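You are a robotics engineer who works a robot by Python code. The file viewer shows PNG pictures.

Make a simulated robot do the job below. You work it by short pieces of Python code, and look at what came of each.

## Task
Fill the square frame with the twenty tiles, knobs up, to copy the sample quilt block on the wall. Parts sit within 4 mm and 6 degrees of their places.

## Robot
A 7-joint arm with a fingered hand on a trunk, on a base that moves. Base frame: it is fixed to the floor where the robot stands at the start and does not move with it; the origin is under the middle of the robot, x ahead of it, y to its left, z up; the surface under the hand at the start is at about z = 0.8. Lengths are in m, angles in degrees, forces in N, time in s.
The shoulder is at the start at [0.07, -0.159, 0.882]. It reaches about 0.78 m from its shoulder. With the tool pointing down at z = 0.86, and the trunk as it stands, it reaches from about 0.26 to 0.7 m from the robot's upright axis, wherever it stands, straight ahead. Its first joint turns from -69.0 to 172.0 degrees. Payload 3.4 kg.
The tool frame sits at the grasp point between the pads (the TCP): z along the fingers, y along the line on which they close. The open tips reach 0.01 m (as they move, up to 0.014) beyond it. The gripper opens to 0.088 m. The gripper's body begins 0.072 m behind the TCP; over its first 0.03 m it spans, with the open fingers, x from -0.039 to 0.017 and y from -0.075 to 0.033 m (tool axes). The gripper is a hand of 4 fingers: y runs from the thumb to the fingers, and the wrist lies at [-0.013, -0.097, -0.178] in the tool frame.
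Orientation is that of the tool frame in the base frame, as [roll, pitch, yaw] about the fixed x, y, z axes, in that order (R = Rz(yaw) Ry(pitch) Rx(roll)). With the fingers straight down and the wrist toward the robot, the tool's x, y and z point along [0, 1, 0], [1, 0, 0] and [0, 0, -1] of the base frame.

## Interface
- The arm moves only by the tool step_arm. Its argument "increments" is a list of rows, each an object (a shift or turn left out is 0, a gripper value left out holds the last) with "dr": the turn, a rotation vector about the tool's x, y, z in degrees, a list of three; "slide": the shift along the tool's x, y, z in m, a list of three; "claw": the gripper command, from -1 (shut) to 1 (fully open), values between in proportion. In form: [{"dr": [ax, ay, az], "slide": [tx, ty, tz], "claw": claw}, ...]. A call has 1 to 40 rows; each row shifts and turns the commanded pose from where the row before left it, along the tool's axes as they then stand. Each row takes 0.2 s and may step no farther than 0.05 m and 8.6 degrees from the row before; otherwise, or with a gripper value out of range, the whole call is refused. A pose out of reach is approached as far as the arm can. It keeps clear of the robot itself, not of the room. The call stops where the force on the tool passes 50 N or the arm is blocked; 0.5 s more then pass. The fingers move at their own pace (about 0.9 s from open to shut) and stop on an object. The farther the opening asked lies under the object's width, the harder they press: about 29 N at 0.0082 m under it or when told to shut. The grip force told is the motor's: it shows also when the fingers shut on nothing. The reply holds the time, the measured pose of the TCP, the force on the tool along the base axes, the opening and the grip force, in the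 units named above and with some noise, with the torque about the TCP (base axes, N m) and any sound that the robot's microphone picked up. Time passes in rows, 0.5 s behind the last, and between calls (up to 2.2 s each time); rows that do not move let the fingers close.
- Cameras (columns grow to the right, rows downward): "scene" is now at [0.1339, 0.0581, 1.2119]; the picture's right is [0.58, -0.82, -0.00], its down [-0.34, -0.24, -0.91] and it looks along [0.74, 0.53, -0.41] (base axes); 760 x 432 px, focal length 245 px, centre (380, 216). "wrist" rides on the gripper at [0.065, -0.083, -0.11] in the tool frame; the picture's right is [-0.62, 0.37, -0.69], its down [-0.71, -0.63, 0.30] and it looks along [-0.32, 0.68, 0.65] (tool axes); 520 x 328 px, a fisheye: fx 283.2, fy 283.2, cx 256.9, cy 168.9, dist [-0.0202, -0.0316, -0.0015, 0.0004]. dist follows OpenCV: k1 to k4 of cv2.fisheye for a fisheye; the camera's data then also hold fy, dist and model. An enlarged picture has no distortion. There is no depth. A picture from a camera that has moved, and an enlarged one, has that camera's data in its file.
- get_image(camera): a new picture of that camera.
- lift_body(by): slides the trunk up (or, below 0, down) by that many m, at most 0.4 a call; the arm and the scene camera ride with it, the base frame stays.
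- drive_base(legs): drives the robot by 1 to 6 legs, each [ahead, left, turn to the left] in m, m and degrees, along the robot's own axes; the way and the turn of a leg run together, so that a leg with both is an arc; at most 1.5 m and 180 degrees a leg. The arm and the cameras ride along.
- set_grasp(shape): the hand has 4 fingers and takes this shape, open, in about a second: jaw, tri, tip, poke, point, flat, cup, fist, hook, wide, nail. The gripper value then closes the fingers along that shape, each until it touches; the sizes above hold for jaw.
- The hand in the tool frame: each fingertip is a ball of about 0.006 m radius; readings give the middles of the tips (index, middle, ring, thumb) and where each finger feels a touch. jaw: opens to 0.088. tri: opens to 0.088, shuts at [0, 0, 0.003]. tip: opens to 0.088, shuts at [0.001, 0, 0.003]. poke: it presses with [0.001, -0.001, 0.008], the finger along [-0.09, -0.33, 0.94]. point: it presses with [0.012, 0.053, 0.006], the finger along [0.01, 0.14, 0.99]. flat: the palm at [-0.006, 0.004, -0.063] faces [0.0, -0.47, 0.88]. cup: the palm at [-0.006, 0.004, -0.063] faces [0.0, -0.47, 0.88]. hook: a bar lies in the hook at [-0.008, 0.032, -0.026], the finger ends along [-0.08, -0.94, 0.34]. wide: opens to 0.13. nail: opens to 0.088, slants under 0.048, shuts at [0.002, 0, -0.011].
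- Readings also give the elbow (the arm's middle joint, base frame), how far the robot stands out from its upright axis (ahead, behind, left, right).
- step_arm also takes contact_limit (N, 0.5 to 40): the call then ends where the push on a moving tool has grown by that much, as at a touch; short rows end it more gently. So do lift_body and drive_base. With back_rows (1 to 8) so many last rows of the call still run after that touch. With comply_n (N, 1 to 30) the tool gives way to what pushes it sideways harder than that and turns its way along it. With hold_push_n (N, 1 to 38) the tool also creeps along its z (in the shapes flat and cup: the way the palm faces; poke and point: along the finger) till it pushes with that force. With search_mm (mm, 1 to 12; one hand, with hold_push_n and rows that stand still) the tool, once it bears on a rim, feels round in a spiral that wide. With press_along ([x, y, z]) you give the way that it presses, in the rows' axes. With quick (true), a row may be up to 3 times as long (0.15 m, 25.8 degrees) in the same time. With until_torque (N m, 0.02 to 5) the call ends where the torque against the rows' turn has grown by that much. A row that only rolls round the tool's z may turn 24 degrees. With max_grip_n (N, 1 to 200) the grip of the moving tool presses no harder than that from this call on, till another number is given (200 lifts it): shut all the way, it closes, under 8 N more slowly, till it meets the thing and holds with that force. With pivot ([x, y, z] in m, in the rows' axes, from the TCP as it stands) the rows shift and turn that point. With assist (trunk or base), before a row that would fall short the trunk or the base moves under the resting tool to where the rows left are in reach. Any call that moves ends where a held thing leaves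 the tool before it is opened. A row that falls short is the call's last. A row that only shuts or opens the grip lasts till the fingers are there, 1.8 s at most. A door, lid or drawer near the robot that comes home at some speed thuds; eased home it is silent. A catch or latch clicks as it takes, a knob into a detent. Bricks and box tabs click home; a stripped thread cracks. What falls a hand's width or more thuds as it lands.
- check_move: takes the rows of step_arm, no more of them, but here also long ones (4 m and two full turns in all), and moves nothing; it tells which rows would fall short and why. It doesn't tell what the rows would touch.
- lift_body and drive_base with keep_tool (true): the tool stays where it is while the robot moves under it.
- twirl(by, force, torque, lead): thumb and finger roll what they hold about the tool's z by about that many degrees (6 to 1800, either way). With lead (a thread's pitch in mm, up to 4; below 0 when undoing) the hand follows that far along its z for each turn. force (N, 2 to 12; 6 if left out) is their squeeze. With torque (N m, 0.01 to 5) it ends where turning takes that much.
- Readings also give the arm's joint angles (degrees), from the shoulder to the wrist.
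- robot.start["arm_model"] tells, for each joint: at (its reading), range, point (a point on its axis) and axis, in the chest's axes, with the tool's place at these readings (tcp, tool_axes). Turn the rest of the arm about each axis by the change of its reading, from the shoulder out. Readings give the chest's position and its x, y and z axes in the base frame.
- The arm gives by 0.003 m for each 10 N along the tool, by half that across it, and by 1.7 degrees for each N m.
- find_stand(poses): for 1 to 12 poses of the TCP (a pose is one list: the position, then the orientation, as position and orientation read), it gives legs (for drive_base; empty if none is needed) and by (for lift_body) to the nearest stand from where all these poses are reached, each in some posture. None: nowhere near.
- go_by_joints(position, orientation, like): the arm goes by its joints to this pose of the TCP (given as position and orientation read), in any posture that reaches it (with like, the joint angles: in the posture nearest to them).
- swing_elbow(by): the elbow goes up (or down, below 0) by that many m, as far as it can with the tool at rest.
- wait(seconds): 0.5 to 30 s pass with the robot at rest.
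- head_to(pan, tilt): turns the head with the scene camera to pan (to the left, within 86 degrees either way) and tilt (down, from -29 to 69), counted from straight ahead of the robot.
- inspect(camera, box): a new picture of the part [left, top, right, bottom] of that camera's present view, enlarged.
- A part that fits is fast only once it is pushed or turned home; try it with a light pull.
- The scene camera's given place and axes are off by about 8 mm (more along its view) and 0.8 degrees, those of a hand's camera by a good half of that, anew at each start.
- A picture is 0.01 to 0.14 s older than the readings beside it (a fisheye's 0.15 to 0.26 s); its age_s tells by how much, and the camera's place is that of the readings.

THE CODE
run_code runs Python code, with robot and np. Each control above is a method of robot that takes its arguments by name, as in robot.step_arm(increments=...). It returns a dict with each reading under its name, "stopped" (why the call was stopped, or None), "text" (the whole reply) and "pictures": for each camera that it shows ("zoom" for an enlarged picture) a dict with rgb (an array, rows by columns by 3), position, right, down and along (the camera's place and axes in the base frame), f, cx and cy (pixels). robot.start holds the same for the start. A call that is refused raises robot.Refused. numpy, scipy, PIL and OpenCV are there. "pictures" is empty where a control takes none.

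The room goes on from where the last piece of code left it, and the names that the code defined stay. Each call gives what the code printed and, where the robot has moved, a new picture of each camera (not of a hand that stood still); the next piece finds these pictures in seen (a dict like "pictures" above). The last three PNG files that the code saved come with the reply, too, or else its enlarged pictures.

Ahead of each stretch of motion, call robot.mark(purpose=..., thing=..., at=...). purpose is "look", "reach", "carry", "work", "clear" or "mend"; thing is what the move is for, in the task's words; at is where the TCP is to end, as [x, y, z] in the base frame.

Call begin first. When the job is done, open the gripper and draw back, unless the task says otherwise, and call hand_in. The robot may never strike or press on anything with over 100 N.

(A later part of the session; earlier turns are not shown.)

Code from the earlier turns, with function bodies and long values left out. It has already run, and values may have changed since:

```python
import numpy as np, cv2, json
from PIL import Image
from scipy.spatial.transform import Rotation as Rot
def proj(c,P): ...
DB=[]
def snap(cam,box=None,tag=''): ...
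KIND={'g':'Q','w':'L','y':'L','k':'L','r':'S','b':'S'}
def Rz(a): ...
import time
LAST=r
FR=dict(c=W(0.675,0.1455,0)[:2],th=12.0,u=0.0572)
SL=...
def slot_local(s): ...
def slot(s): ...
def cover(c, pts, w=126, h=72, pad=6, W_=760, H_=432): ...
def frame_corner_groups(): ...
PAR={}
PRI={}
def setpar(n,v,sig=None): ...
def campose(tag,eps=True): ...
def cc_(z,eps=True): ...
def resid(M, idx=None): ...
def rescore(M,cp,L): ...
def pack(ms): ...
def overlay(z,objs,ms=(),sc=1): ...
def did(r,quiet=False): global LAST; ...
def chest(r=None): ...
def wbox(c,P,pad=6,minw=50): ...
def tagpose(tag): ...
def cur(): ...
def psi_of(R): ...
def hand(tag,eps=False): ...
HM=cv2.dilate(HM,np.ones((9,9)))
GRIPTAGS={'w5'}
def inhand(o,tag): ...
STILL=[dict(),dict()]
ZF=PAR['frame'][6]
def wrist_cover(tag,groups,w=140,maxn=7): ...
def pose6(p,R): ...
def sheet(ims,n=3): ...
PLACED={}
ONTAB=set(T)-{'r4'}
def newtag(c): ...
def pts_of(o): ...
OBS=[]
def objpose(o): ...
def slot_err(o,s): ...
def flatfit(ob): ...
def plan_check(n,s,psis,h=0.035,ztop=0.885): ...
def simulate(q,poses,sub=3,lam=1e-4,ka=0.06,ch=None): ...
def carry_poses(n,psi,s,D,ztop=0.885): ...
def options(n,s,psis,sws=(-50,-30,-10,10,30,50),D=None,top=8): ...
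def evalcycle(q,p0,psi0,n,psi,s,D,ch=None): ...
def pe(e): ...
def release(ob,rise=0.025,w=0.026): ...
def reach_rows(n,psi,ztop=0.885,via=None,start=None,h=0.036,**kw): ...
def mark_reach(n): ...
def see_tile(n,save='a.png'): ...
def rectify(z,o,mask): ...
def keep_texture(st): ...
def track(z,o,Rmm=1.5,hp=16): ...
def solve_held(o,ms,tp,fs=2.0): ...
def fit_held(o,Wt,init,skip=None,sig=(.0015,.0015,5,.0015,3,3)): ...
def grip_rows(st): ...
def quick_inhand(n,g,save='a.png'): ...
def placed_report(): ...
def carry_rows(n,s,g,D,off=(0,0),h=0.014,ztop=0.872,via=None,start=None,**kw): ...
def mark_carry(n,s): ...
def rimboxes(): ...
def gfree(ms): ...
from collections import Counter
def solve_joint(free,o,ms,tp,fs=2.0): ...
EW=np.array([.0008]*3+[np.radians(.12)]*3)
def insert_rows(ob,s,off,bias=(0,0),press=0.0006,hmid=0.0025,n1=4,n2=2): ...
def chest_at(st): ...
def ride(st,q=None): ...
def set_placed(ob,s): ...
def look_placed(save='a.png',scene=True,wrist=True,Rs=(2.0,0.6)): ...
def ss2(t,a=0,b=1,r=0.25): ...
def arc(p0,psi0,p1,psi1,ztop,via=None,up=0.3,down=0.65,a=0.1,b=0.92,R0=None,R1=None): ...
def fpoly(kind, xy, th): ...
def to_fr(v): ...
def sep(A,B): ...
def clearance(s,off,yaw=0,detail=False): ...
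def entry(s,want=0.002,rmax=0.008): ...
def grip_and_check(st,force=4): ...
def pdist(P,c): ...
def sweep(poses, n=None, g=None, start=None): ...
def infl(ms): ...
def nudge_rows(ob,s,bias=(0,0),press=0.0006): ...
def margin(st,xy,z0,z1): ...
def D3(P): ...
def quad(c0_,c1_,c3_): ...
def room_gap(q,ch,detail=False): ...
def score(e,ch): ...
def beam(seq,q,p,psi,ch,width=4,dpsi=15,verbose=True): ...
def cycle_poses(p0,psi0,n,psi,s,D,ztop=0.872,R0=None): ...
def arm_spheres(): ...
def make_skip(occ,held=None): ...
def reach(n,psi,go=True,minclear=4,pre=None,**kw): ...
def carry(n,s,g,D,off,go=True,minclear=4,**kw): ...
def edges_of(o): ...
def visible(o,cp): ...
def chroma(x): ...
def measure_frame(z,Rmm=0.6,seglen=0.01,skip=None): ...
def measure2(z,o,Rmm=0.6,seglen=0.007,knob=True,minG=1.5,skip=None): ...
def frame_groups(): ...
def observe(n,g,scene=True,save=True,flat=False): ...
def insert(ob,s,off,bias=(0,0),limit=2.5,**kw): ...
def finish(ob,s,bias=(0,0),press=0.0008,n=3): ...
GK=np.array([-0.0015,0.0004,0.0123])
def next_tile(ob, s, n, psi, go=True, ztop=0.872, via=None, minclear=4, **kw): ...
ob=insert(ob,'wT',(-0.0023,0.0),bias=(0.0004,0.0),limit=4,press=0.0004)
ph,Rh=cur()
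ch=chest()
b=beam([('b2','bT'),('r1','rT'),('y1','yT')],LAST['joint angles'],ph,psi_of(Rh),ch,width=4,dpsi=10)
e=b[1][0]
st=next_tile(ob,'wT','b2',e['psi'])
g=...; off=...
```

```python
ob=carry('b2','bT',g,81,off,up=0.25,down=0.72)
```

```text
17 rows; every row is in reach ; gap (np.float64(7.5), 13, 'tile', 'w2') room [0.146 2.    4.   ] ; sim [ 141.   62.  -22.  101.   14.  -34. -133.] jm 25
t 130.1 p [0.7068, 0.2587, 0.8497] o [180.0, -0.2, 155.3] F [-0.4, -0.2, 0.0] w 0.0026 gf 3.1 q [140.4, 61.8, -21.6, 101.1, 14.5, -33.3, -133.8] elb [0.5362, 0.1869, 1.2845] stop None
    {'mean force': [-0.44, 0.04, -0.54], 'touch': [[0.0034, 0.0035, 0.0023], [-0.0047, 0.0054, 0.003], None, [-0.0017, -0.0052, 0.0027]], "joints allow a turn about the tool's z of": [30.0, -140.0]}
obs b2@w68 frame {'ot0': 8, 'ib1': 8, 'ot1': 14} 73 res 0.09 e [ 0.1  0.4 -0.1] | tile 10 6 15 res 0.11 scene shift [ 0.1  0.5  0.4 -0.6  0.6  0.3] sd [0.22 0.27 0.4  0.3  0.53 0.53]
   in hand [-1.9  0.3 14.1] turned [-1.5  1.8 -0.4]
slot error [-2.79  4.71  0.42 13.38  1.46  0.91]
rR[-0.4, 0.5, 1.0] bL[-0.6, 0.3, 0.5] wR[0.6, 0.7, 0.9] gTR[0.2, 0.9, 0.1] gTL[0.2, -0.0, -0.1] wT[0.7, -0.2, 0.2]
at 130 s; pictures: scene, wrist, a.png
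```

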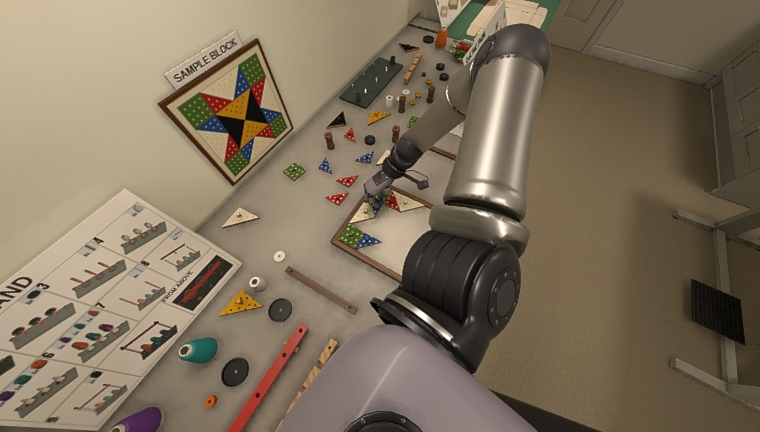

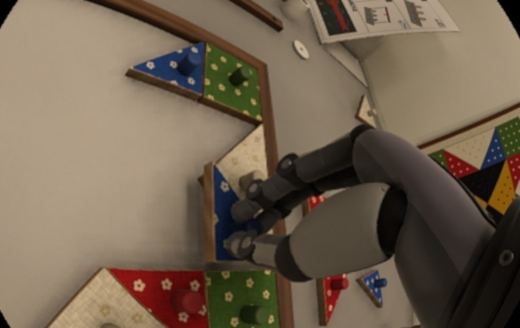

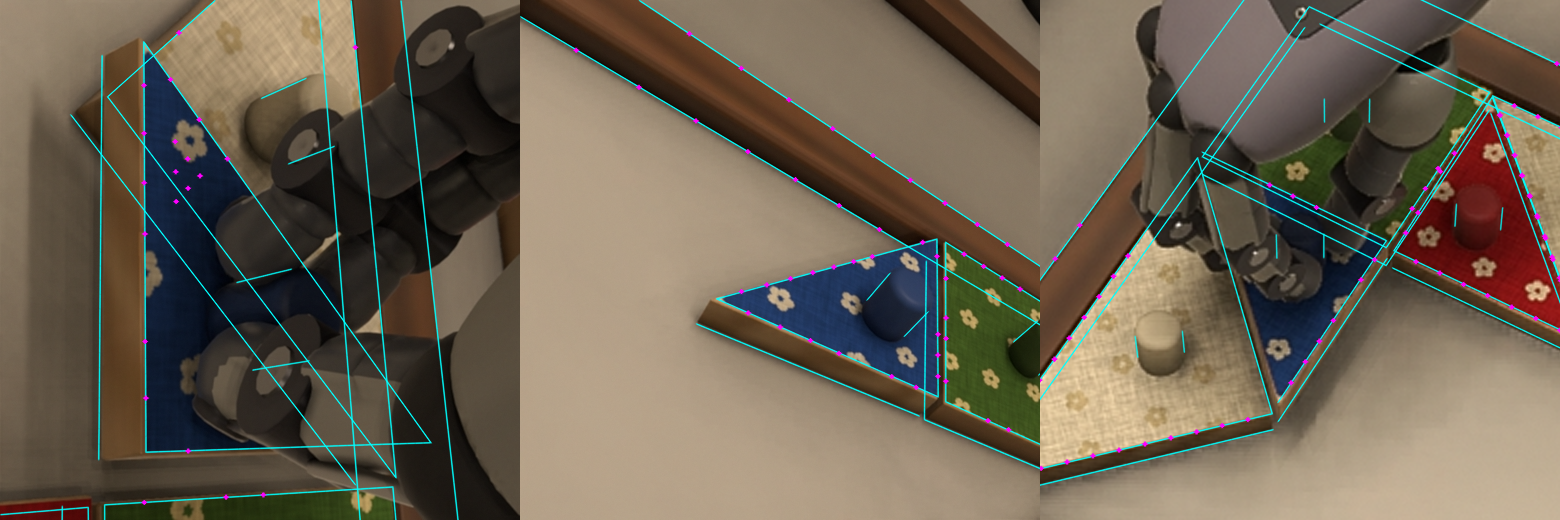

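```python
PSIG={}
def solve_joint(free,o,ms,tp,fs=2.0,it=10):
    x0=np.concatenate([PAR[f] for f in free]); off=np.cumsum([0]+[len(PAR[f]) for f in free]); U=np.concatenate([PRI[f][1] for f in free]); mean=np.concatenate([PRI[f][0] for f in free])
    M=pack(ms); s0=np.array([max(m.get('sig0',m['sig']),0.00015 if m['o']=='frame' else 0.0001 if m['o'].endswith('@1') else 0) for m in ms]); n1=len(ms)
    oi={ob_:[i for i,(oo,e) in enumerate(M['edges']) if oo==ob_] for ob_ in M['objs']}
    if tp: X=np.array([t['X'] for t in tp]); D0=np.array([t['ray'] for t in tp]); sg=np.repeat([[t['sig'] for t in tp]],2,0).ravel()
    def CP(t): p,R=campose(t); return np.r_[p,R.ravel()]
    def fillL(L,objs):
        for ob_ in objs:
            E=edges_of(ob_)
            for i in oi[ob_]: e=E[M['edges'][i][1]]; L[i]=np.r_[e[0],e[1],e[2]]
        return L
    def tres():
        if not tp: return np.zeros(0)
        cp,Rc=campose(tp[0]['tag']); D=D0@Rc.T; e1=np.cross(D,[0,0,1.]); e1/=np.linalg.norm(e1,axis=1)[:,None]; e2=np.cross(D,e1); p,R=objpose(o); w=X@R.T+p-cp
        return np.r_[(w*e1).sum(1),(w*e2).sum(1)]
    S0_=np.r_[s0,sg] if tp else s0; SG=np.r_[M['sig'],sg] if tp else M['sig']
    for k in range(it):
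        cp=np.array([CP(t) for t in M['tags']]); L=fillL(np.zeros((len(M['edges']),7)),M['objs']); t0_=tres(); r0=np.r_[rescore(M,cp,L),t0_]; J=np.zeros((len(r0),len(x0)))
        for f,a in zip(free,off):
            for j in range(len(PAR[f])):
                h=U[a+j]*1e-4; PAR[f][j]+=h; cp2,L2,t2=cp,L,t0_
                if f[:2]=='e:':
                    if f[2:] in M['tags']: cp2=cp.copy(); cp2[M['tags'].index(f[2:])]=CP(f[2:])
                    t2=tres()
                else:
                    if f[2:] in oi: L2=fillL(L.copy(),[f[2:]])
                    if f[2:]==o: t2=tres()
                J[:,a+j]=(np.r_[rescore(M,cp2,L2),t2]-r0)/1e-4; PAR[f][j]-=h
        s=fs*max(1,2**(2-k)); w=1/SG**2/(1+(r0/S0_/s)**2); xp=(np.concatenate([PAR[f] for f in free])-mean)/U; wp=1/(1+(xp/3)**2)
        H=J.T@(J*w[:,None])+np.diag(wp); dx=-np.linalg.solve(H,J.T@(w*r0)+wp*xp)
        for f,a in zip(free,off): PAR[f]=PAR[f]+(dx*U)[a:a+len(PAR[f])]
        if k>2 and np.abs(dx).max()<0.01: break
    sd=np.sqrt(np.diag(np.linalg.inv(H)))*U
    return np.median(abs(r0/S0_)),{k:sd[a:b] for k,a,b in zip(free,off[:-1],off[1:])}
def observe(n,g,scene=True,save=True,flat=False,loose=()):
    tw=newtag('w'); GRIPTAGS.add(tw); cw=snap('wrist',None,tw); tagpose(tw); PRI['e:'+tw]=(np.zeros(6),EW)
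    o=n+'@'+tw; ph,Rh=hand(tw); setpar('o:'+o,pose6(ph+Rh@g[0],Rh@g[1]))
    Wt=[snap('wrist',wbox(cc_(cw),pts_of(o),10,120),tw)]
    if KIND[n[0]]=='L':
        V=pts_of(o); Wt+=wrist_cover(tw,[np.r_[V[[i,i+3]],[objpose(o)[0]]] for i in range(3)],w=150)
    pl=[k+'@1' for k in PLACED]; res1=9
    Wf=wrist_cover(tw,frame_groups()+[pts_of(k)[[i,(i+1)%(len(pts_of(k))//2)]] for k in pl for i in range(len(pts_of(k))//2)],maxn=9)
    for k in pl:
        lo=k not in PSIG or PLACED[k[:2]] in loose; PSIG[k]=1; PRI['o:'+k]=(PAR['o:'+k].copy(),np.array([.0007,.0007,1.2]) if lo else np.array([.00025,.00025,0.35]))
    for R,fs in ((3,20),(1.2,5)):
        skip=make_skip(pl+[o],o)
        fm=infl(sum([measure2(z,'frame',R,skip=skip) for z in Wf+Wt[:1]],[]))
        pm=infl([m for z in Wf+Wt[:1] for k in pl for m in measure2(z,k,R,seglen=0.01,skip=skip,knob=False)])
        if fm+pm: res1,_=solve_joint(['e:'+tw],o,fm+pm,[],fs)
        ph,Rh=hand(tw,True); setpar('o:'+o,pose6(ph+Rh@g[0],Rh@g[1]))
    init=PAR['o:'+o].copy(); sig=(.002,.002,5,.0015,3,3)
    if flat: init[3:]=[ZF,0,0]; sig=(.002,.002,5,.0003,.3,.3)
    ms,tp,res,sd=fit_held(o,Wt,init,make_skip(pl),sig); infl(ms)
    w_only=PAR['o:'+o].copy(); Ss=[]; sm=[]; sf=[]; sp_=[]; ts=None
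    skip=make_skip(pl+[o],o)
    if scene:
        ts=newtag('s'); cs=snap('scene',None,ts); c=cc_(cs)
        Ss=[snap('scene',b,ts) for b in cover(c,[pts_of(o)]+frame_corner_groups()+[pts_of(k) for k in pl])]
        sf=infl(sum([measure2(z,'frame',2.0,skip=skip) for z in Ss],[]))
        if len(sf)>12: solve_joint(['e:'+ts],o,sf,[],6)
        else: Ss=[]; sf=[]
    for R,fs in ((1.6,5),(0.7,2)):
        skip=make_skip(pl+[o],o); sk2=make_skip(pl)
        fm=infl(sum([measure2(z,'frame',0.7,skip=skip) for z in Wf+Wt[:1]],[])); sf=infl(sum([measure2(z,'frame',0.9,skip=skip) for z in Ss],[]))
        pm=infl([m for z in Wf+Wt[:1] for k in pl for m in measure2(z,k,R*0.8,seglen=0.009,skip=skip,knob=False)]+[m for z in Ss for k in pl for m in measure2(z,k,max(R*0.7,0.8),seglen=0.009,skip=skip,knob=False)])
        cnt=Counter(m['o'] for m in pm); pm=[m for m in pm if cnt[m['o']]>=4]
        sm=infl([m for z in Ss for m in measure2(z,o,max(R,1.0),knob=False,skip=sk2) if m['e'][0]=='t'])
        if len(sm)<4: sm=[]
        res,sd=solve_joint(['e:'+tw,'o:'+o]+(['e:'+ts] if sf else [])+['o:'+k for k in pl if cnt[k]>=4],o,fm+ms+sm+sf+pm,tp,fs); sd=sd['o:'+o]
    ob=dict(n=n,o=o,tw=tw,ts=ts,Wt=Wt,Wf=Wf,Ss=Ss,fm=fm,ms=ms,sm=sm,sf=sf,tp=tp,pm=pm,g=inhand(o,tw),H=hand(tw,True),sd=sd); OBS.append(ob)
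    U=np.array([1e3,1e3,1,1e3,1,1])
    print('obs',o,'frame',len(fm),len(sf),'laid',len(pm),'e',(PAR['e:'+tw][:3]*1e3).round(1),'| tile',len(ms),len(tp),len(sm),'res',round(res,2),'shift',((PAR['o:'+o]-w_only)*U).round(1),'sd',(sd*U).round(2))
    print('   in hand',(ob['g'][0]*1e3).round(1),'turned',np.degrees(Rot.from_matrix(ob['g'][1]@g[1].T).as_rotvec()).round(1))
    if save:
        ims=[overlay2(z,['frame',o]+pl,fm+ms+tp+pm) for z in (Wt[:1]+sorted(Wf,key=lambda z:-sum(m['z']==z['id'] for m in fm+pm)))[:2]]
        if Ss:
            z=min(Ss,key=lambda z:np.linalg.norm(proj(z,objpose(o)[0])[0]-[380,216])); im=overlay2(z,['frame',o]+pl,sm+sf+pm,2); u=(proj(cc_(z),objpose(o)[0])[0]*2).astype(int); x=np.clip(u[0]-260,0,1000); y=np.clip(u[1]-260,0,344); ims.append(im[y:y+520,x:x+520])
        Image.fromarray(sheet(ims)).save('a.png')
    return ob
def overlay2(z,objs,ms=(),sc=1):
    c=cc_(z); im=cv2.resize(z['rgb'],None,fx=sc,fy=sc,interpolation=cv2.INTER_CUBIC); im=np.clip(im*1.2,0,255).astype(np.uint8)
    for o in objs:
        for k,A,B,s in visible(o,c['position']):
            if k[0] in 'bk' or o.endswith('@1'): continue
            P=np.linspace(A,B,30); P=P[((P-c['position'])@c['along'])>0.02]
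            if len(P)>1: cv2.polylines(im,[np.round(np.clip(proj(c,P)*sc-0.5,-5e3,5e3)*16).astype(np.int32)],False,(0,255,255),1,cv2.LINE_AA,4)
    for m in ms:
        if m['z']==z['id']: cv2.circle(im,tuple(np.round((m['uv']*sc-0.5)*16).astype(int)),24,(255,0,255),-1,cv2.LINE_AA,4)
    return im
PAR['o:g2@1'][:2]=slot('gTR')[:2]+Rz(FR['th'])[:2,:2]@[-0.0003,0.0003]
t0=time.time(); ob=observe('b2',ob['g']); print(slot_err(ob['o'],'bT'),time.time()-t0); placed_report()
def insert(ob,s,off,bias=(0,0),limit=4,loose=(),**kw):
    off=np.array(off,float); bias=np.array(bias,float); print('entry',clearance(s,off+bias,detail=True),'home',clearance(s,bias,detail=True))
    kw.setdefault('press',0.0004); rows=insert_rows(ob,s,off,bias=bias,**kw)
    r=did(robot.step_arm(increments=rows+STILL,contact_limit=limit))
    if r['stopped']: did(robot.wait(seconds=0.5),True)
    near=[k for k,v in clearance(s,np.zeros(2),detail=True).items() if v<1.2]
    ob2=observe(ob['n'],ob['g'],loose=near); e=slot_err(ob2['o'],s); print('slot error (free fit)',e); placed_report(); return ob2
def clearance(s,off,yaw=0,detail=False):
    c,th=slot_local(s); A=fpoly(KIND[s[0]],c*FR['u']+off,th+yaw); d={'wall':PAR['frame'][3]-np.abs(A).max()}
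    for k,sk in PLACED.items(): d[sk]=sep(A,fpoly(KIND[k[0]],*to_fr(PAR['o:'+k+'@1'])))
    return {k:float(round(v*1e3,1)) for k,v in d.items() if v<0.004} if detail else min(d.values())
ob=insert(ob,'bT',(-0.0035,0.0018),bias=(0.0005,0.0),n2=3)
```

```text
obs b2@w70 frame 37 73 laid 295 e [-0.4 -0.1 -0.1] | tile 10 7 15 res 0.45 shift [ 0.6  0.7  0.5 -1.1  0.7  0.2] sd [0.18 0.15 0.28 0.19 0.35 0.51]
   in hand [-2.1  0.6 14.6] turned [-0.2  0.1 -0.1]
[-2.86  4.55  0.45 12.94  1.78  0.87] 13.328302145004272
rR[-0.2, 1.1, 1.6] bL[-0.7, 0.2, 0.4] wR[0.6, 0.8, 0.8] gTR[1.3, 0.5, -0.4] gTL[0.2, -0.2, -0.2] wT[0.6, -0.4, 0.1]
entry {'rR': 1.2, 'gTR': 2.1, 'wT': 2.0} home {'wall': 1.1, 'rR': 2.2, 'gTR': 0.3, 'wT': 0.8}
t 132.1 p [0.7135, 0.2563, 0.8357] o [-179.1, 1.5, 154.7] F [-1.0, 0.2, 0.7] w 0.0035 gf 2.8 q [137.3, 63.6, -18.5, 100.1, 13.7, -30.3, -134.5] elb [0.5369, 0.1853, 1.2738] stop None
    {'mean force': [-0.24, 0.24, -0.66], 'touch': [[0.0027, 0.0031, 0.0031], [-0.0044, 0.0056, 0.0027], None, [-0.0008, -0.0043, 0.003]], "joints allow a turn about the tool's z of": [30.0, -140.0]}
obs b2@w72 frame 33 72 laid 280 e [-0.8  0.3  0.5] | tile 10 8 15 res 0.39 shift [ 0.   0.  -0.1 -0.  -0.1 -0.2] sd [0.17 0.13 0.26 0.2  0.33 0.51]
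   in hand [-1.9  0.4 14.1] turned [ 1.1 -0.1  0.6]
slot error (free fit) [-0.56  1.32 -0.66  0.1  -0.81  0.18]
rR[-0.3, 1.1, 1.5] bL[-0.7, 0.2, 0.4] wR[0.6, 0.8, 0.9] gTR[1.6, 0.2, -1.4] gTL[0.3, -0.1, -0.3] wT[0.7, -0.3, 0.1]
at 132 s; pictures: scene, wrist, a.png
```

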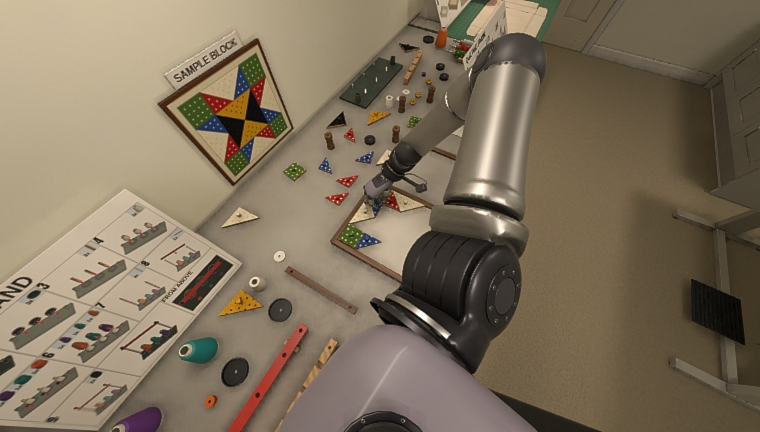

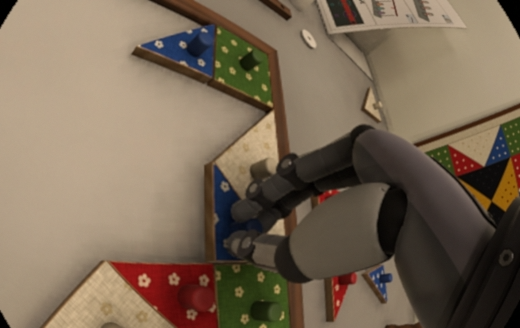

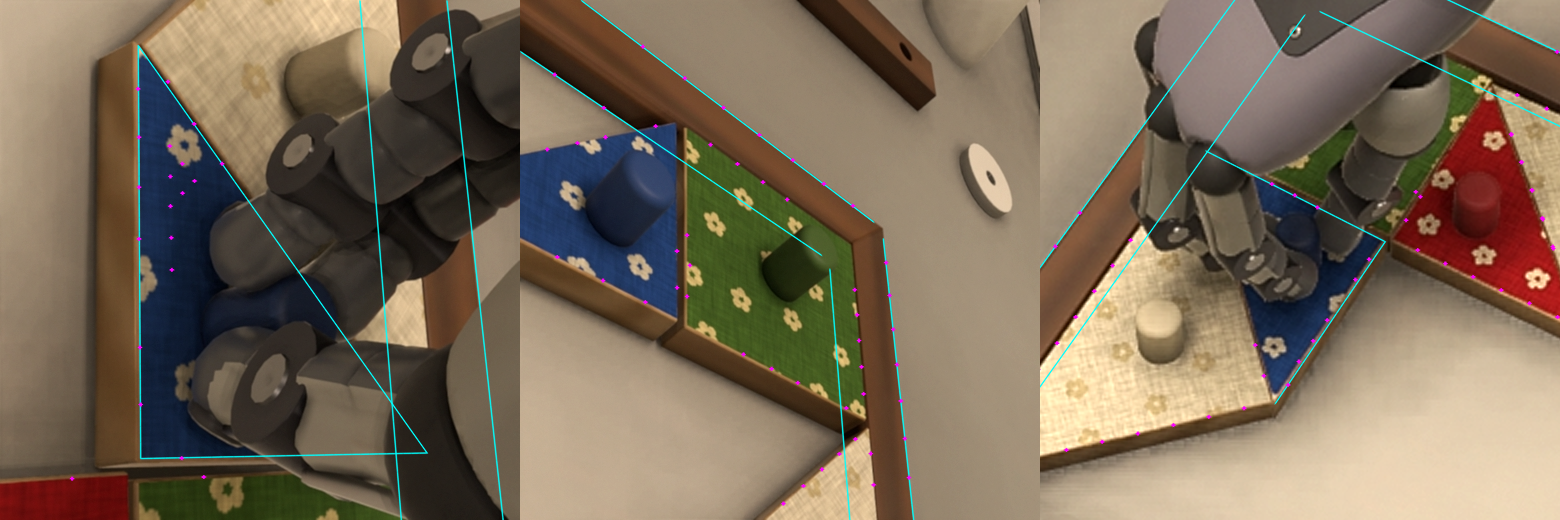

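```python
pl=[k+'@1' for k in PLACED]
mm=[m for m in ob['pm'] if m['o']=='g2@1']; print(Counter((m['tag'],m['e']) for m in mm),np.round(resid(pack(mm))*1e3,2))
z=snap('wrist',[170,240,300,328],ob['tw']); a=overlay(z,['g2@1','r4@1','frame'],[],2)
Image.fromarray(np.clip(a*1.2,0,255).astype(np.uint8)).save('a.png')
z=max(ob['Ss'],key=lambda z:sum(m['z']==z['id'] for m in mm)); Image.fromarray(overlay(z,['g2@1','r4@1'],ob['pm'],2)).save('b.png')
```

```text
Counter({('w72', 'f2'): 2, ('w72', 'f3'): 2, ('s73', 't3'): 1}) [-0.09 -0.04  0.01  0.07  1.83]
at 132 s; pictures: a.png, b.png
```

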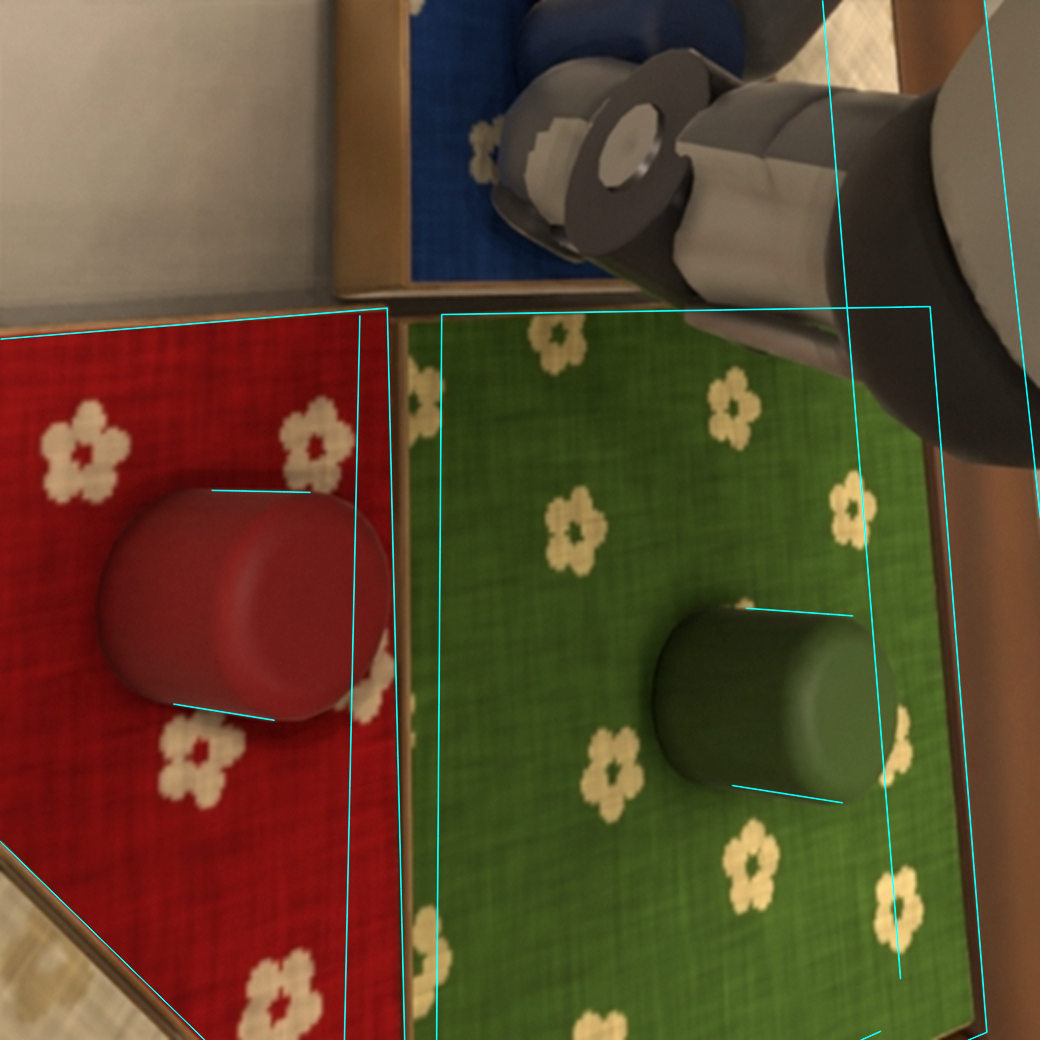

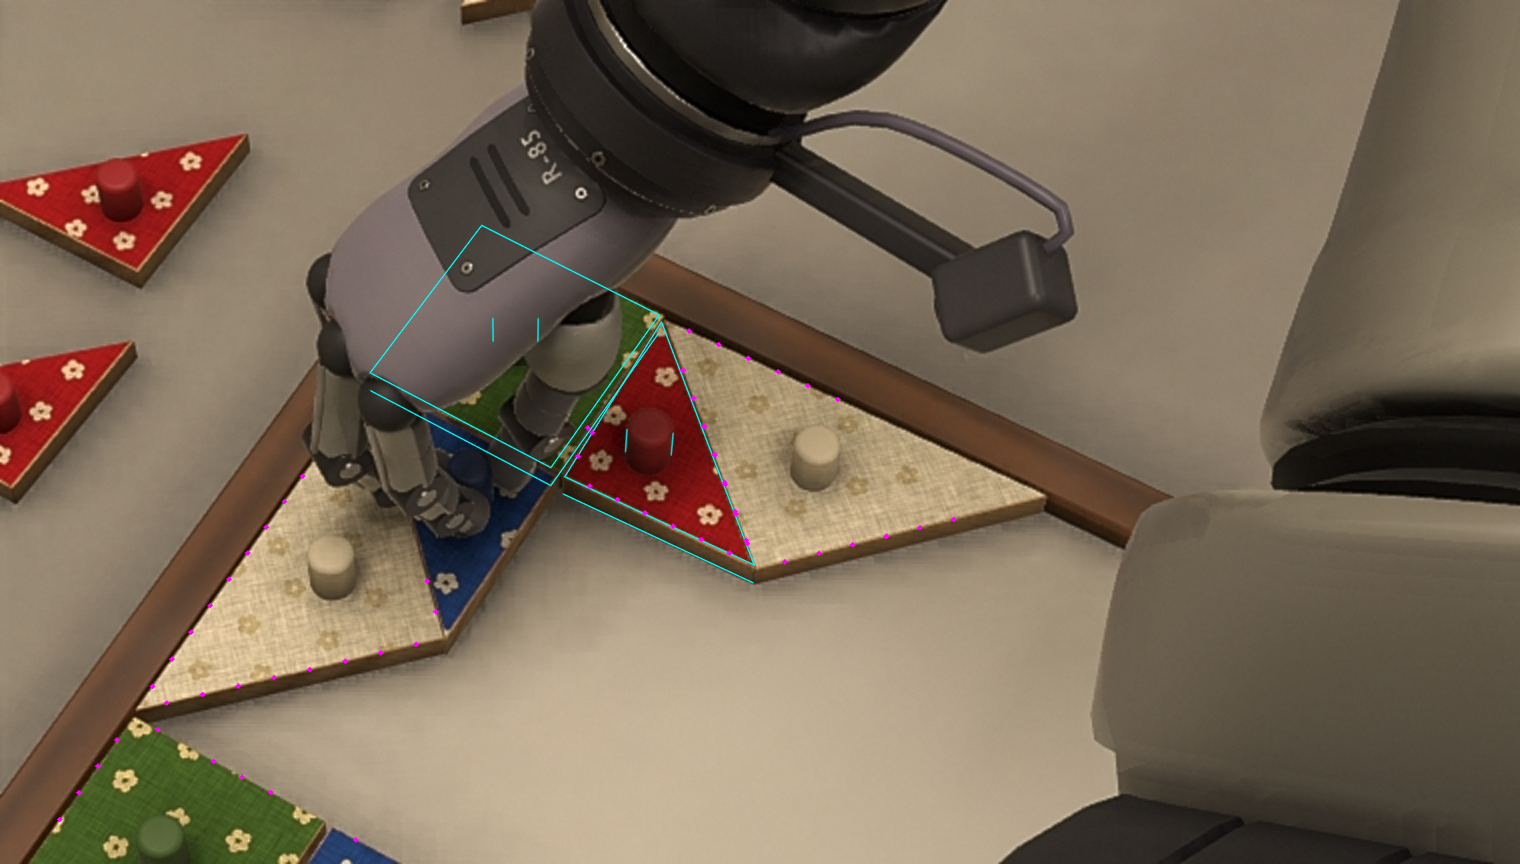

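```python
def wrist_cover(tag,groups,w=130,maxn=12):
    c=cc_([z for z in DB if z['tag']==tag][0]); P=np.concatenate([np.atleast_2d(g) for g in groups]); v=P-c['position']; v/=np.linalg.norm(v,axis=1)[:,None]; P=P[v@c['along']>0.5]
    if not len(P): return []
    uv=proj(c,P); q=np.clip(uv*4,0,[2079,1311]).astype(int); uv=uv[(HM[q[:,1],q[:,0]]==0)&(uv[:,0]>5)&(uv[:,0]<515)&(uv[:,1]>-10)&(uv[:,1]<345)]; uv=np.clip(uv,[6,6],[514,322]); out=[]
    while len(uv) and len(out)<maxn:
        X,Y=np.meshgrid(np.arange(0,521-w,10),np.arange(0,329-w,9)); X=X.ravel(); Y=Y.ravel(); m=(uv[None,:,0]>=X[:,None]+5)&(uv[None,:,0]<=X[:,None]+w-5)&(uv[None,:,1]>=Y[:,None]+5)&(uv[None,:,1]<=Y[:,None]+w-5)
        i=m.sum(1).argmax()
        if m[i].sum()<(2 if out else 1): break
        out.append(snap('wrist',[X[i],Y[i],X[i]+w,Y[i]+w],tag)); uv=uv[~m[i]]
    return out
import inspect as _insp
def edge_pts(k):
    V=pts_of(k); V=V[:len(V)//2]; return np.concatenate([np.linspace(V[i],V[(i+1)%len(V)],5)[:-1] for i in range(len(V))])
def observe(n,g,scene=True,save=True,flat=False,loose=()):
    tw=newtag('w'); GRIPTAGS.add(tw); cw=snap('wrist',None,tw); tagpose(tw); PRI['e:'+tw]=(np.zeros(6),EW)
    o=n+'@'+tw; ph,Rh=hand(tw); setpar('o:'+o,pose6(ph+Rh@g[0],Rh@g[1]))
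    Wt=[snap('wrist',wbox(cc_(cw),pts_of(o),10,120),tw)]
    pl=[k+'@1' for k in PLACED]; res1=9
    Wf=wrist_cover(tw,frame_groups()+[edge_pts(k) for k in pl]+[edge_pts(o)],maxn=10)
    if KIND[n[0]]=='L': Wt+=[z for z in Wf if np.linalg.norm(proj(cc_(z),objpose(o)[0])[0]-260)<450]
    for k in pl:
        lo=k not in PSIG or PLACED[k[:2]] in loose; PSIG[k]=1; PRI['o:'+k]=(PAR['o:'+k].copy(),np.array([.0006,.0006,1.0]) if lo else np.array([.00025,.00025,0.35]))
    for R,fs in ((3,20),(1.2,5)):
        skip=make_skip(pl+[o],o)
        fm=infl(sum([measure2(z,'frame',R,skip=skip) for z in Wf],[]))
        pm=infl([m for z in Wf for k in pl for m in measure2(z,k,R,seglen=0.01,skip=skip,knob=False)])
        if fm+pm: res1,_=solve_joint(['e:'+tw],o,fm+pm,[],fs)
        ph,Rh=hand(tw,True); setpar('o:'+o,pose6(ph+Rh@g[0],Rh@g[1]))
    init=PAR['o:'+o].copy(); sig=(.002,.002,5,.0015,3,3)
    if flat: init[3:]=[ZF,0,0]; sig=(.002,.002,5,.0003,.3,.3)
    ms,tp,res,sd=fit_held(o,Wt,init,make_skip(pl),sig); infl(ms)
    w_only=PAR['o:'+o].copy(); Ss=[]; sm=[]; sf=[]; ts=None
    skip=make_skip(pl+[o],o)
    if scene:
        ts=newtag('s'); cs=snap('scene',None,ts); c=cc_(cs)
        Ss=[snap('scene',b,ts) for b in cover(c,[pts_of(o)]+frame_corner_groups()+[pts_of(k) for k in pl])]
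        sf=infl(sum([measure2(z,'frame',2.0,skip=skip) for z in Ss],[]))
        if len(sf)>12: solve_joint(['e:'+ts],o,sf,[],6)
        else: Ss=[]; sf=[]
    for R,fs in ((1.6,5),(0.7,2)):
        skip=make_skip(pl+[o],o); sk2=make_skip(pl)
        fm=infl(sum([measure2(z,'frame',0.7,skip=skip) for z in Wf],[])); sf=infl(sum([measure2(z,'frame',0.9,skip=skip) for z in Ss],[]))
        pm=infl([m for z in Wf for k in pl for m in measure2(z,k,R*0.8,seglen=0.008,skip=skip,knob=False)]+[m for z in Ss for k in pl for m in measure2(z,k,max(R*0.7,0.8),seglen=0.009,skip=skip,knob=False)])
        cnt=Counter(m['o'] for m in pm); pm=[m for m in pm if cnt[m['o']]>=9]
        sm=infl([m for z in Ss for m in measure2(z,o,max(R,1.0),knob=False,skip=sk2) if m['e'][0]=='t'])
        if len(sm)<5: sm=[]
        res,sd=solve_joint(['e:'+tw,'o:'+o]+(['e:'+ts] if sf else [])+['o:'+k for k in pl if cnt[k]>=9],o,fm+ms+sm+sf+pm,tp,fs); sd=sd['o:'+o]
    ob=dict(n=n,o=o,tw=tw,ts=ts,Wt=Wt,Wf=Wf,Ss=Ss,fm=fm,ms=ms,sm=sm,sf=sf,tp=tp,pm=pm,g=inhand(o,tw),H=hand(tw,True),sd=sd); OBS.append(ob)
    U=np.array([1e3,1e3,1,1e3,1,1])
    print('obs',o,'frame',len(fm),len(sf),'laid',len(pm),'unseen',[PLACED[k[:2]] for k in pl if cnt[k]<9],'e',(PAR['e:'+tw][:3]*1e3).round(1),'| tile',len(ms),len(tp),len(sm),'res',round(res,2),'shift',((PAR['o:'+o]-w_only)*U).round(1),'sd',(sd*U).round(2))
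    print('   in hand',(ob['g'][0]*1e3).round(1),'turned',np.degrees(Rot.from_matrix(ob['g'][1]@g[1].T).as_rotvec()).round(1))
    if save:
        ims=[overlay2(z,['frame',o]+pl,fm+ms+tp+pm) for z in (Wt[:1]+sorted(Wf,key=lambda z:-sum(m['z']==z['id'] for m in fm+pm)))[:2]]
        if Ss:
            z=min(Ss,key=lambda z:np.linalg.norm(proj(z,objpose(o)[0])[0]-[380,216])); im=overlay2(z,['frame',o]+pl,sm+sf+pm,2); u=(proj(cc_(z),objpose(o)[0])[0]*2).astype(int); x=np.clip(u[0]-260,0,1000); y=np.clip(u[1]-260,0,344); ims.append(im[y:y+520,x:x+520])
        Image.fromarray(sheet(ims)).save('a.png')
    for z in DB[:-60]:
        for k in [k for k in z if k[0]=='f' and k[1:2].isdigit()]: del z[k]
    return ob
PAR['o:g2@1']=np.r_[slot('gTR')[:2]+Rz(FR['th'])[:2,:2]@[-0.0004,0.0002],PAR['o:g2@1'][2]+1.5]
ob=observe('b2',ob['g']); print(slot_err(ob['o'],'bT')); placed_report()
ph,Rh=cur(); ch=chest()
b=beam([('r1','rT'),('y1','yT')],LAST['joint angles'],ph,psi_of(Rh),ch,width=5,dpsi=10)
e=b[1][0]; st=next_tile(ob,'bT','r1',e['psi'])
def grip_and_check(st,force=4):
    keep_texture(st); rows,g0=grip_rows(st); r=did(robot.step_arm(increments=rows,max_grip_n=force)); ONTAB.discard(st['n'])
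    return quick_inhand(st['n'],g0,save=None)
if st and len(st['ms'])>8:
    g=grip_and_check(st); off=entry('rT',want=0.0018)
```

```text
obs b2@w74 frame 37 72 laid 249 unseen ['gTR'] e [-0.7  0.2  0.5] | tile 10 8 15 res 0.36 shift [ 0.2  0.2  0.1 -0.4  0.2 -0. ] sd [0.17 0.13 0.26 0.2  0.33 0.5 ]
   in hand [-1.9  0.4 14.1] turned [-0.1  0.1 -0. ]
[-0.51  1.27 -0.63  0.09 -0.69  0.25]
rR[-0.3, 1.1, 1.5] bL[-0.8, 0.2, 0.4] wR[0.7, 0.8, 0.9] gTR[-0.4, 0.2, 0.0] gTL[0.3, -0.1, -0.3] wT[0.7, -0.3, 0.1]
total 12.4
  3.2 gap 244 body 191 step 6 r1 rT psi 65 D 2 jm 28 36 q4 [ 80. 115.] err 0 trav 316 [107, 47, 11, 80, 23, -35, -125] [134, 62, -12, 112, 13, -20, -133]
  9.2 gap 34 body 102 step 13 y1 yT psi 55 D -132 jm 22 26 q4 [ 97. 140.] err 0 trav 634 [91, 14, 48, 97, 34, 25, -105] [85, 78, 48, 131, 34, 89, -30]
5 rows; every row is in reach ; gap (np.float64(11.8), 0, 'tips', 'w2') room [0.246 2.    4.   ] ; sim [ 113.   47.    7.   83.   22.  -35. -123.] jm 26
    {"joints allow a turn about the tool's z of": [30.0, -140.0]}
t 136.2 p [0.8266, 0.312, 0.8463] o [179.9, 0.0, 154.8] F [0.3, 1.2, 0.2] w 0.0245 gf 0.0 q [115.3, 47.7, 5.4, 84.7, 21.6, -35.0, -122.6] elb [0.6185, 0.2345, 1.2626] stop None
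    {'mean force': [0.66, 0.01, -0.08], "joints allow a turn about the tool's z of": [360.0, -120.0]}
see r1 19 res 0.014 shift [ 0.6  0.1  0.2 -0.7] sd [0.17 0.1  0.09 0.26] in hand [-3.   3.  38.9]
t 138.1 p [0.8286, 0.3151, 0.8194] o [179.9, 0.0, 154.8] F [-0.5, -0.2, 3.6] w 0.0053 gf 0.0 q [107.7, 47.5, 10.3, 80.5, 22.7, -34.5, -124.5] elb [0.6291, 0.2384, 1.235] stop None
    {'mean force': [-0.13, -0.58, 3.03], 'touch': [None, [-0.0084, 0.0058, 0.0082], None, [0.0003, -0.0095, 0.0063]], "joints allow a turn about the tool's z of": [360.0, -110.0]}
in hand [-1.9  0.4 11.4] turn vs expected [-0.1  0.4 -0.2] pts 11 4 res 0.41 sd [0.3  0.17 0.76 0.3  1.11 0.69]
entry rT [-3.5 -1.5] {'bL': 2.8, 'gTL': 2.3, 'wT': 3.0, 'bT': 2.0} home {'wall': 1.6, 'bL': 1.6, 'gTL': 0.8, 'wT': 1.6, 'bT': 0.7}
at 138 s; pictures: scene, wrist, a.png
```

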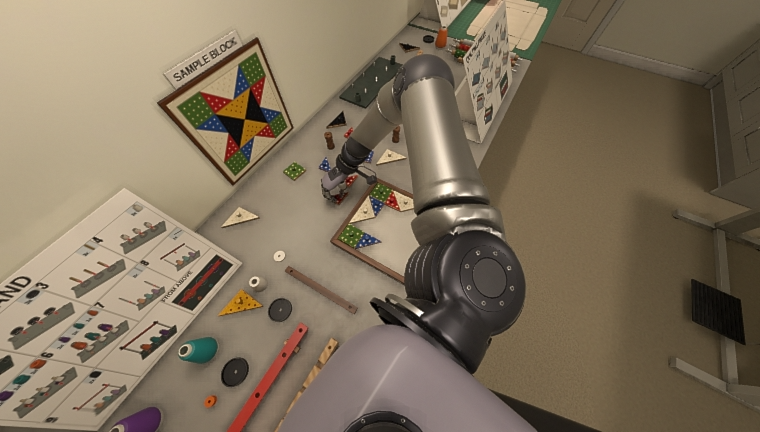

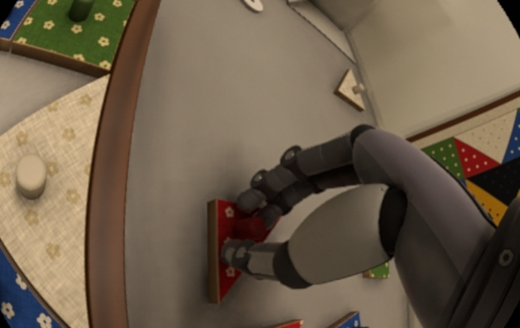

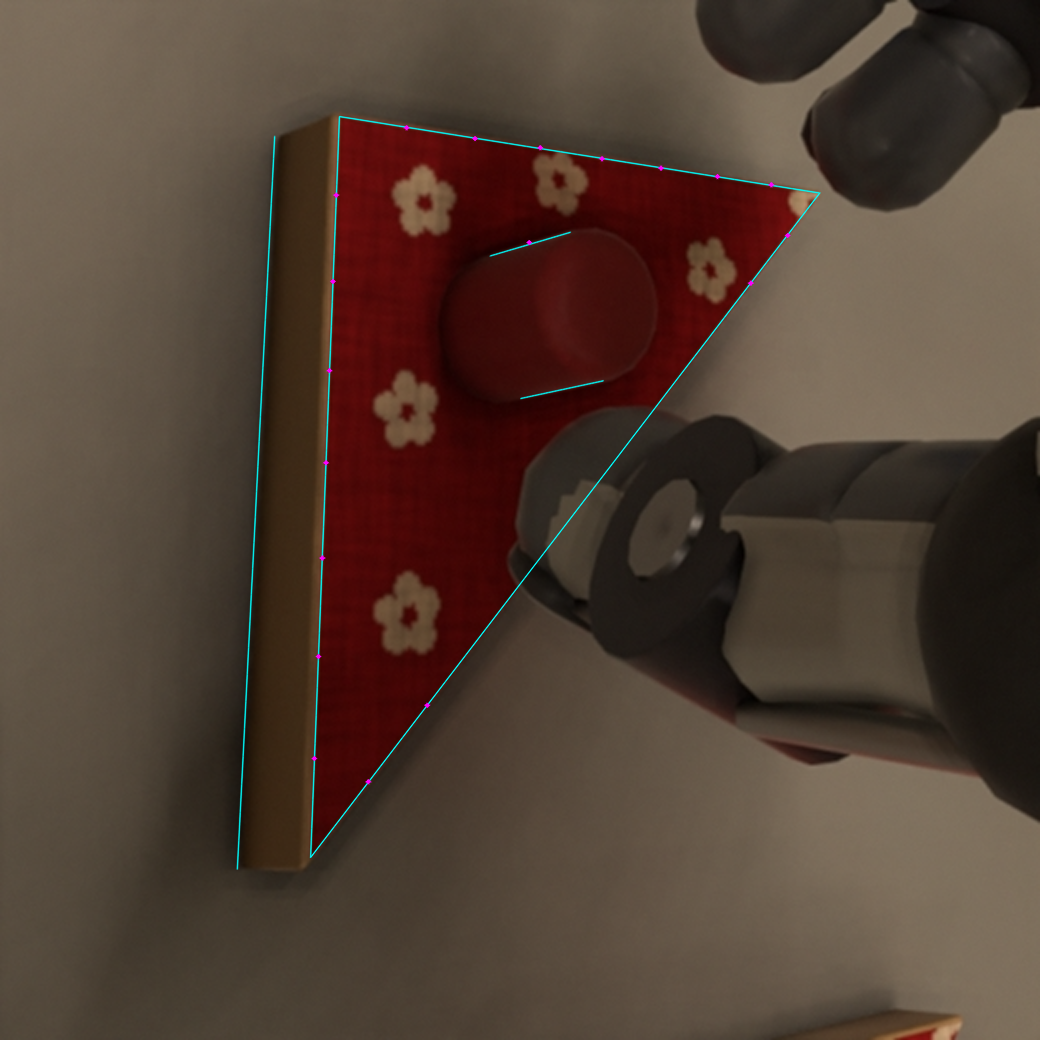

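```python
import inspect as _i
print(GK, STILL)
r=robot.get_image(camera='wrist'); Image.fromarray(r['pictures']['wrist']['rgb']).resize((1040,656),Image.LANCZOS).save('a.png')
```

```text
[-0.0015  0.0004  0.0123] [{}, {}]
at 138 s; pictures: a.png
```

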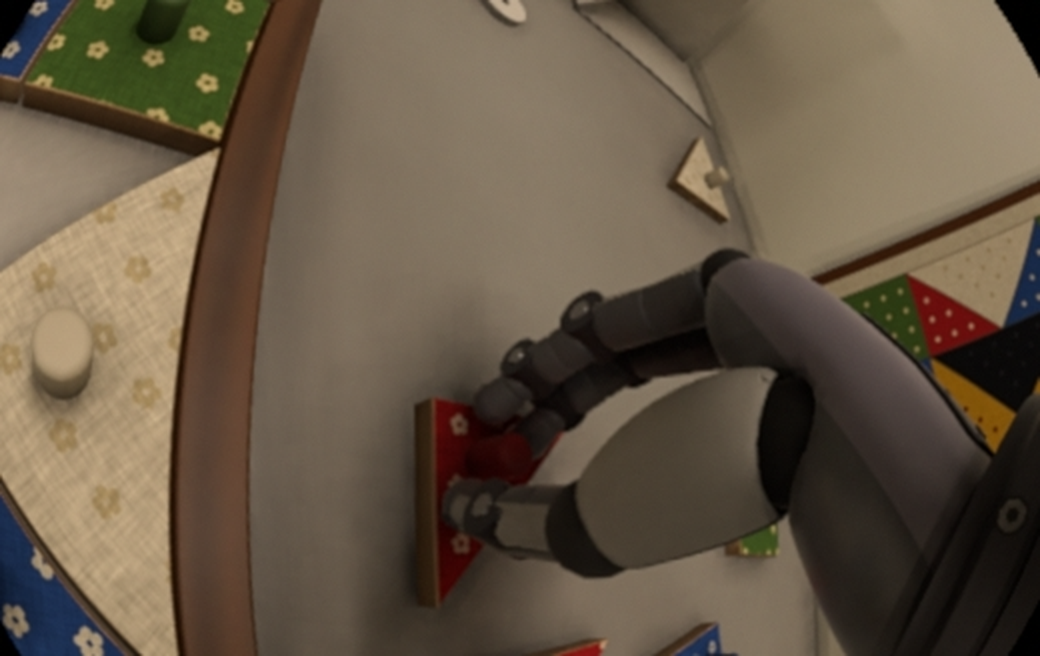

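```python
ph,Rh=cur(); pk,Rk=objpose(st['o']); g0=(GK.copy(),Rh.T@Rk)
g=quick_inhand('r1',g0,save=None)
dz=GK[2]-g[0][2]
print('dz',dz)
robot.mark(purpose='reach',thing='a red tile',at=[float(ph[0]),float(ph[1]),float(ph[2]+0.002)])
r=did(robot.step_arm(increments=[dict(slide=[0,0,-0.0022]),dict(),dict(claw=-1.0),dict()],max_grip_n=4))
g=quick_inhand('r1',g0)
```

```text
in hand [-1.9  0.3 11.4] turn vs expected [-0.1  0.4 -0.1] pts 11 4 res 0.44 sd [0.31 0.17 0.76 0.3  1.12 0.69]
dz 0.0009313097646361894
t 139.0 p [0.8285, 0.3146, 0.8213] o [179.9, 0.0, 154.8] F [-0.8, 0.2, 0.5] w 0.0046 gf 3.3 q [108.1, 47.7, 10.0, 80.8, 22.5, -34.5, -124.4] elb [0.6277, 0.2394, 1.2417] stop None
    {'mean force': [0.0, -0.18, 0.1], 'touch': [[0.004, 0.003, 0.0027], [-0.0046, 0.0055, 0.0044], None, [-0.0003, -0.0054, 0.0046]], "joints allow a turn about the tool's z of": [360.0, -110.0]}
in hand [-2.2  0.8 11.5] turn vs expected [0.1 1.3 4.8] pts 10 4 res 0.05 sd [0.53 0.16 0.52 0.65 0.74 0.61]
at 139 s; pictures: scene, wrist, a.png
```

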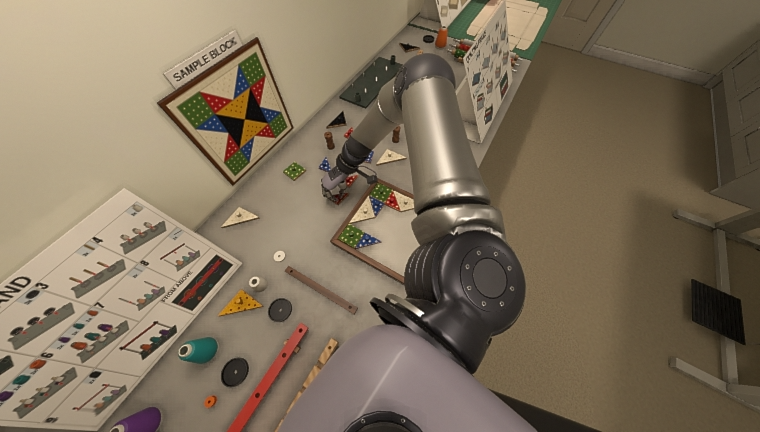

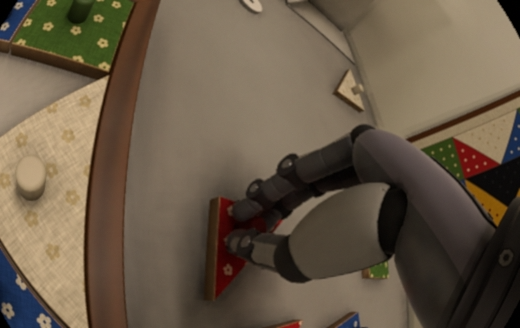

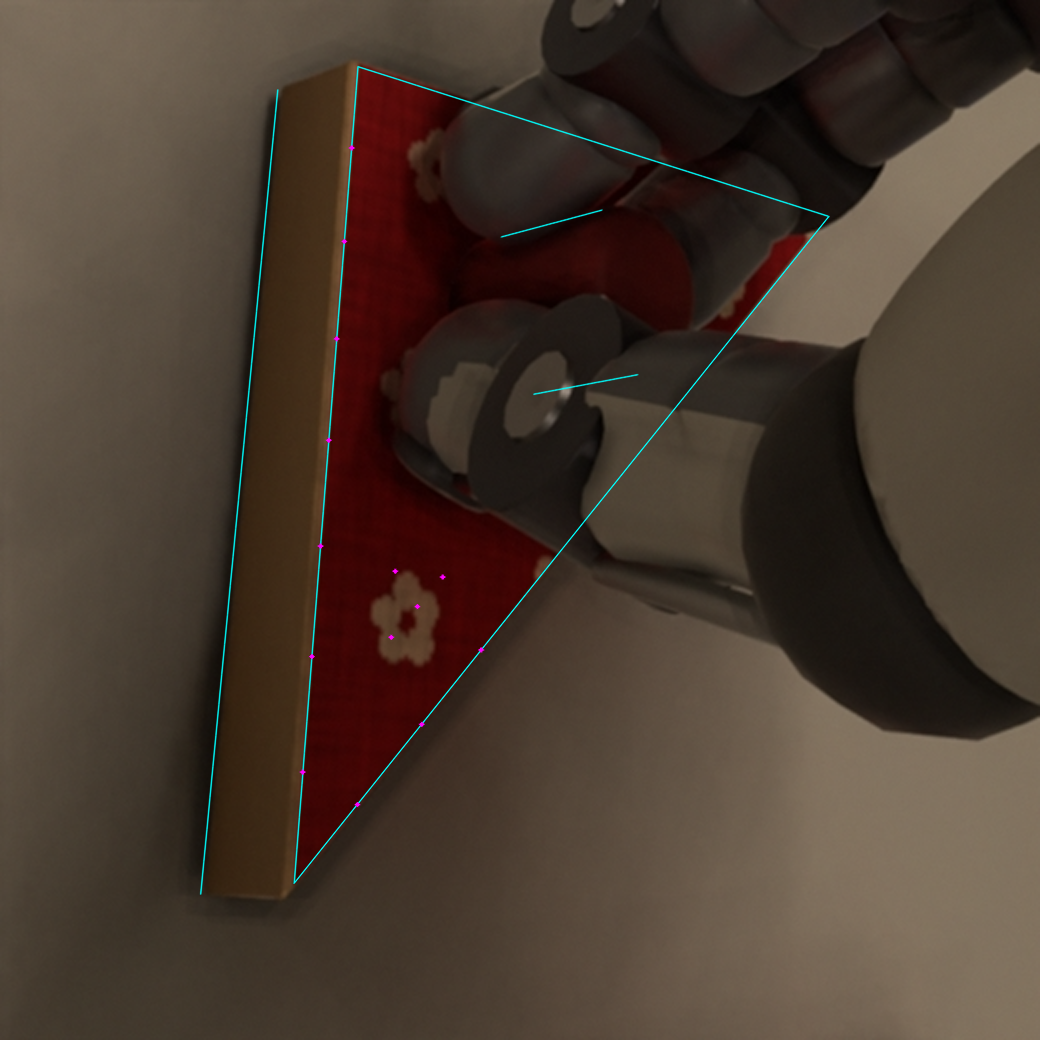

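```python
off=entry('rT',0.002)
print(slot('rT'), SL['rT'] if 'SL' in globals() else None)
off=np.array([-0.0035,-0.0015]); print(clearance('rT',off,detail=True))
ob=carry('r1','rT',g,2,off,up=0.25,down=0.72)
```

```text
entry rT [-3.5 -1.5] {'bL': 2.8, 'gTL': 2.3, 'wT': 3.0, 'bT': 2.0} home {'wall': 1.6, 'bL': 1.6, 'gTL': 0.8, 'wT': 1.6, 'bT': 0.7}
[  0.69789421   0.3331772  146.17198107] [(1, 1), (1, 0), (2, 1)]
{'bL': 2.8, 'gTL': 2.3, 'wT': 3.0, 'bT': 2.0}
6 rows; every row is in reach ; gap (np.float64(8.1), 4, 'tile', 'w2') room [0.248 2.    4.   ] ; sim [ 139.   59.  -16.  113.   12.  -24. -133.] jm 28
t 140.7 p [0.6918, 0.3305, 0.8499] o [-179.8, -0.1, 161.7] F [-0.8, 0.6, -0.2] w 0.0057 gf 4.2 q [136.9, 60.6, -14.7, 112.5, 10.7, -23.1, -133.1] elb [0.5479, 0.1878, 1.2884] stop None
    {'mean force': [0.1, -0.13, -0.55], 'touch': [[0.0043, 0.0024, 0.0033], [-0.0055, 0.0053, 0.003], None, [-0.0014, -0.0053, 0.0028]], "joints allow a turn about the tool's z of": [150.0, -160.0]}
obs r1@w80 frame 55 55 laid 117 unseen ['rR', 'wR', 'gTR', 'wT', 'bT'] e [-1.   1.   3.9] | tile 10 4 16 res 0.49 shift [-0.2 -0.  -0.4 -0.  -0.4 -0.1] sd [0.34 0.2  0.54 0.39 0.78 0.54]
   in hand [-2.1  0.3 10.9] turned [ 0.1  0.8 -1.7]
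slot error [-3.69 -1.4   1.66 19.26  0.38  2.03]
rR[-0.3, 1.1, 1.5] bL[-0.8, 0.3, 0.3] wR[0.7, 0.8, 0.9] gTR[-0.4, 0.2, 0.0] gTL[0.2, 0.0, -0.2] wT[0.7, -0.3, 0.1] bT[-0.5, 1.3, -0.6]
at 141 s; pictures: scene, wrist, a.png
```

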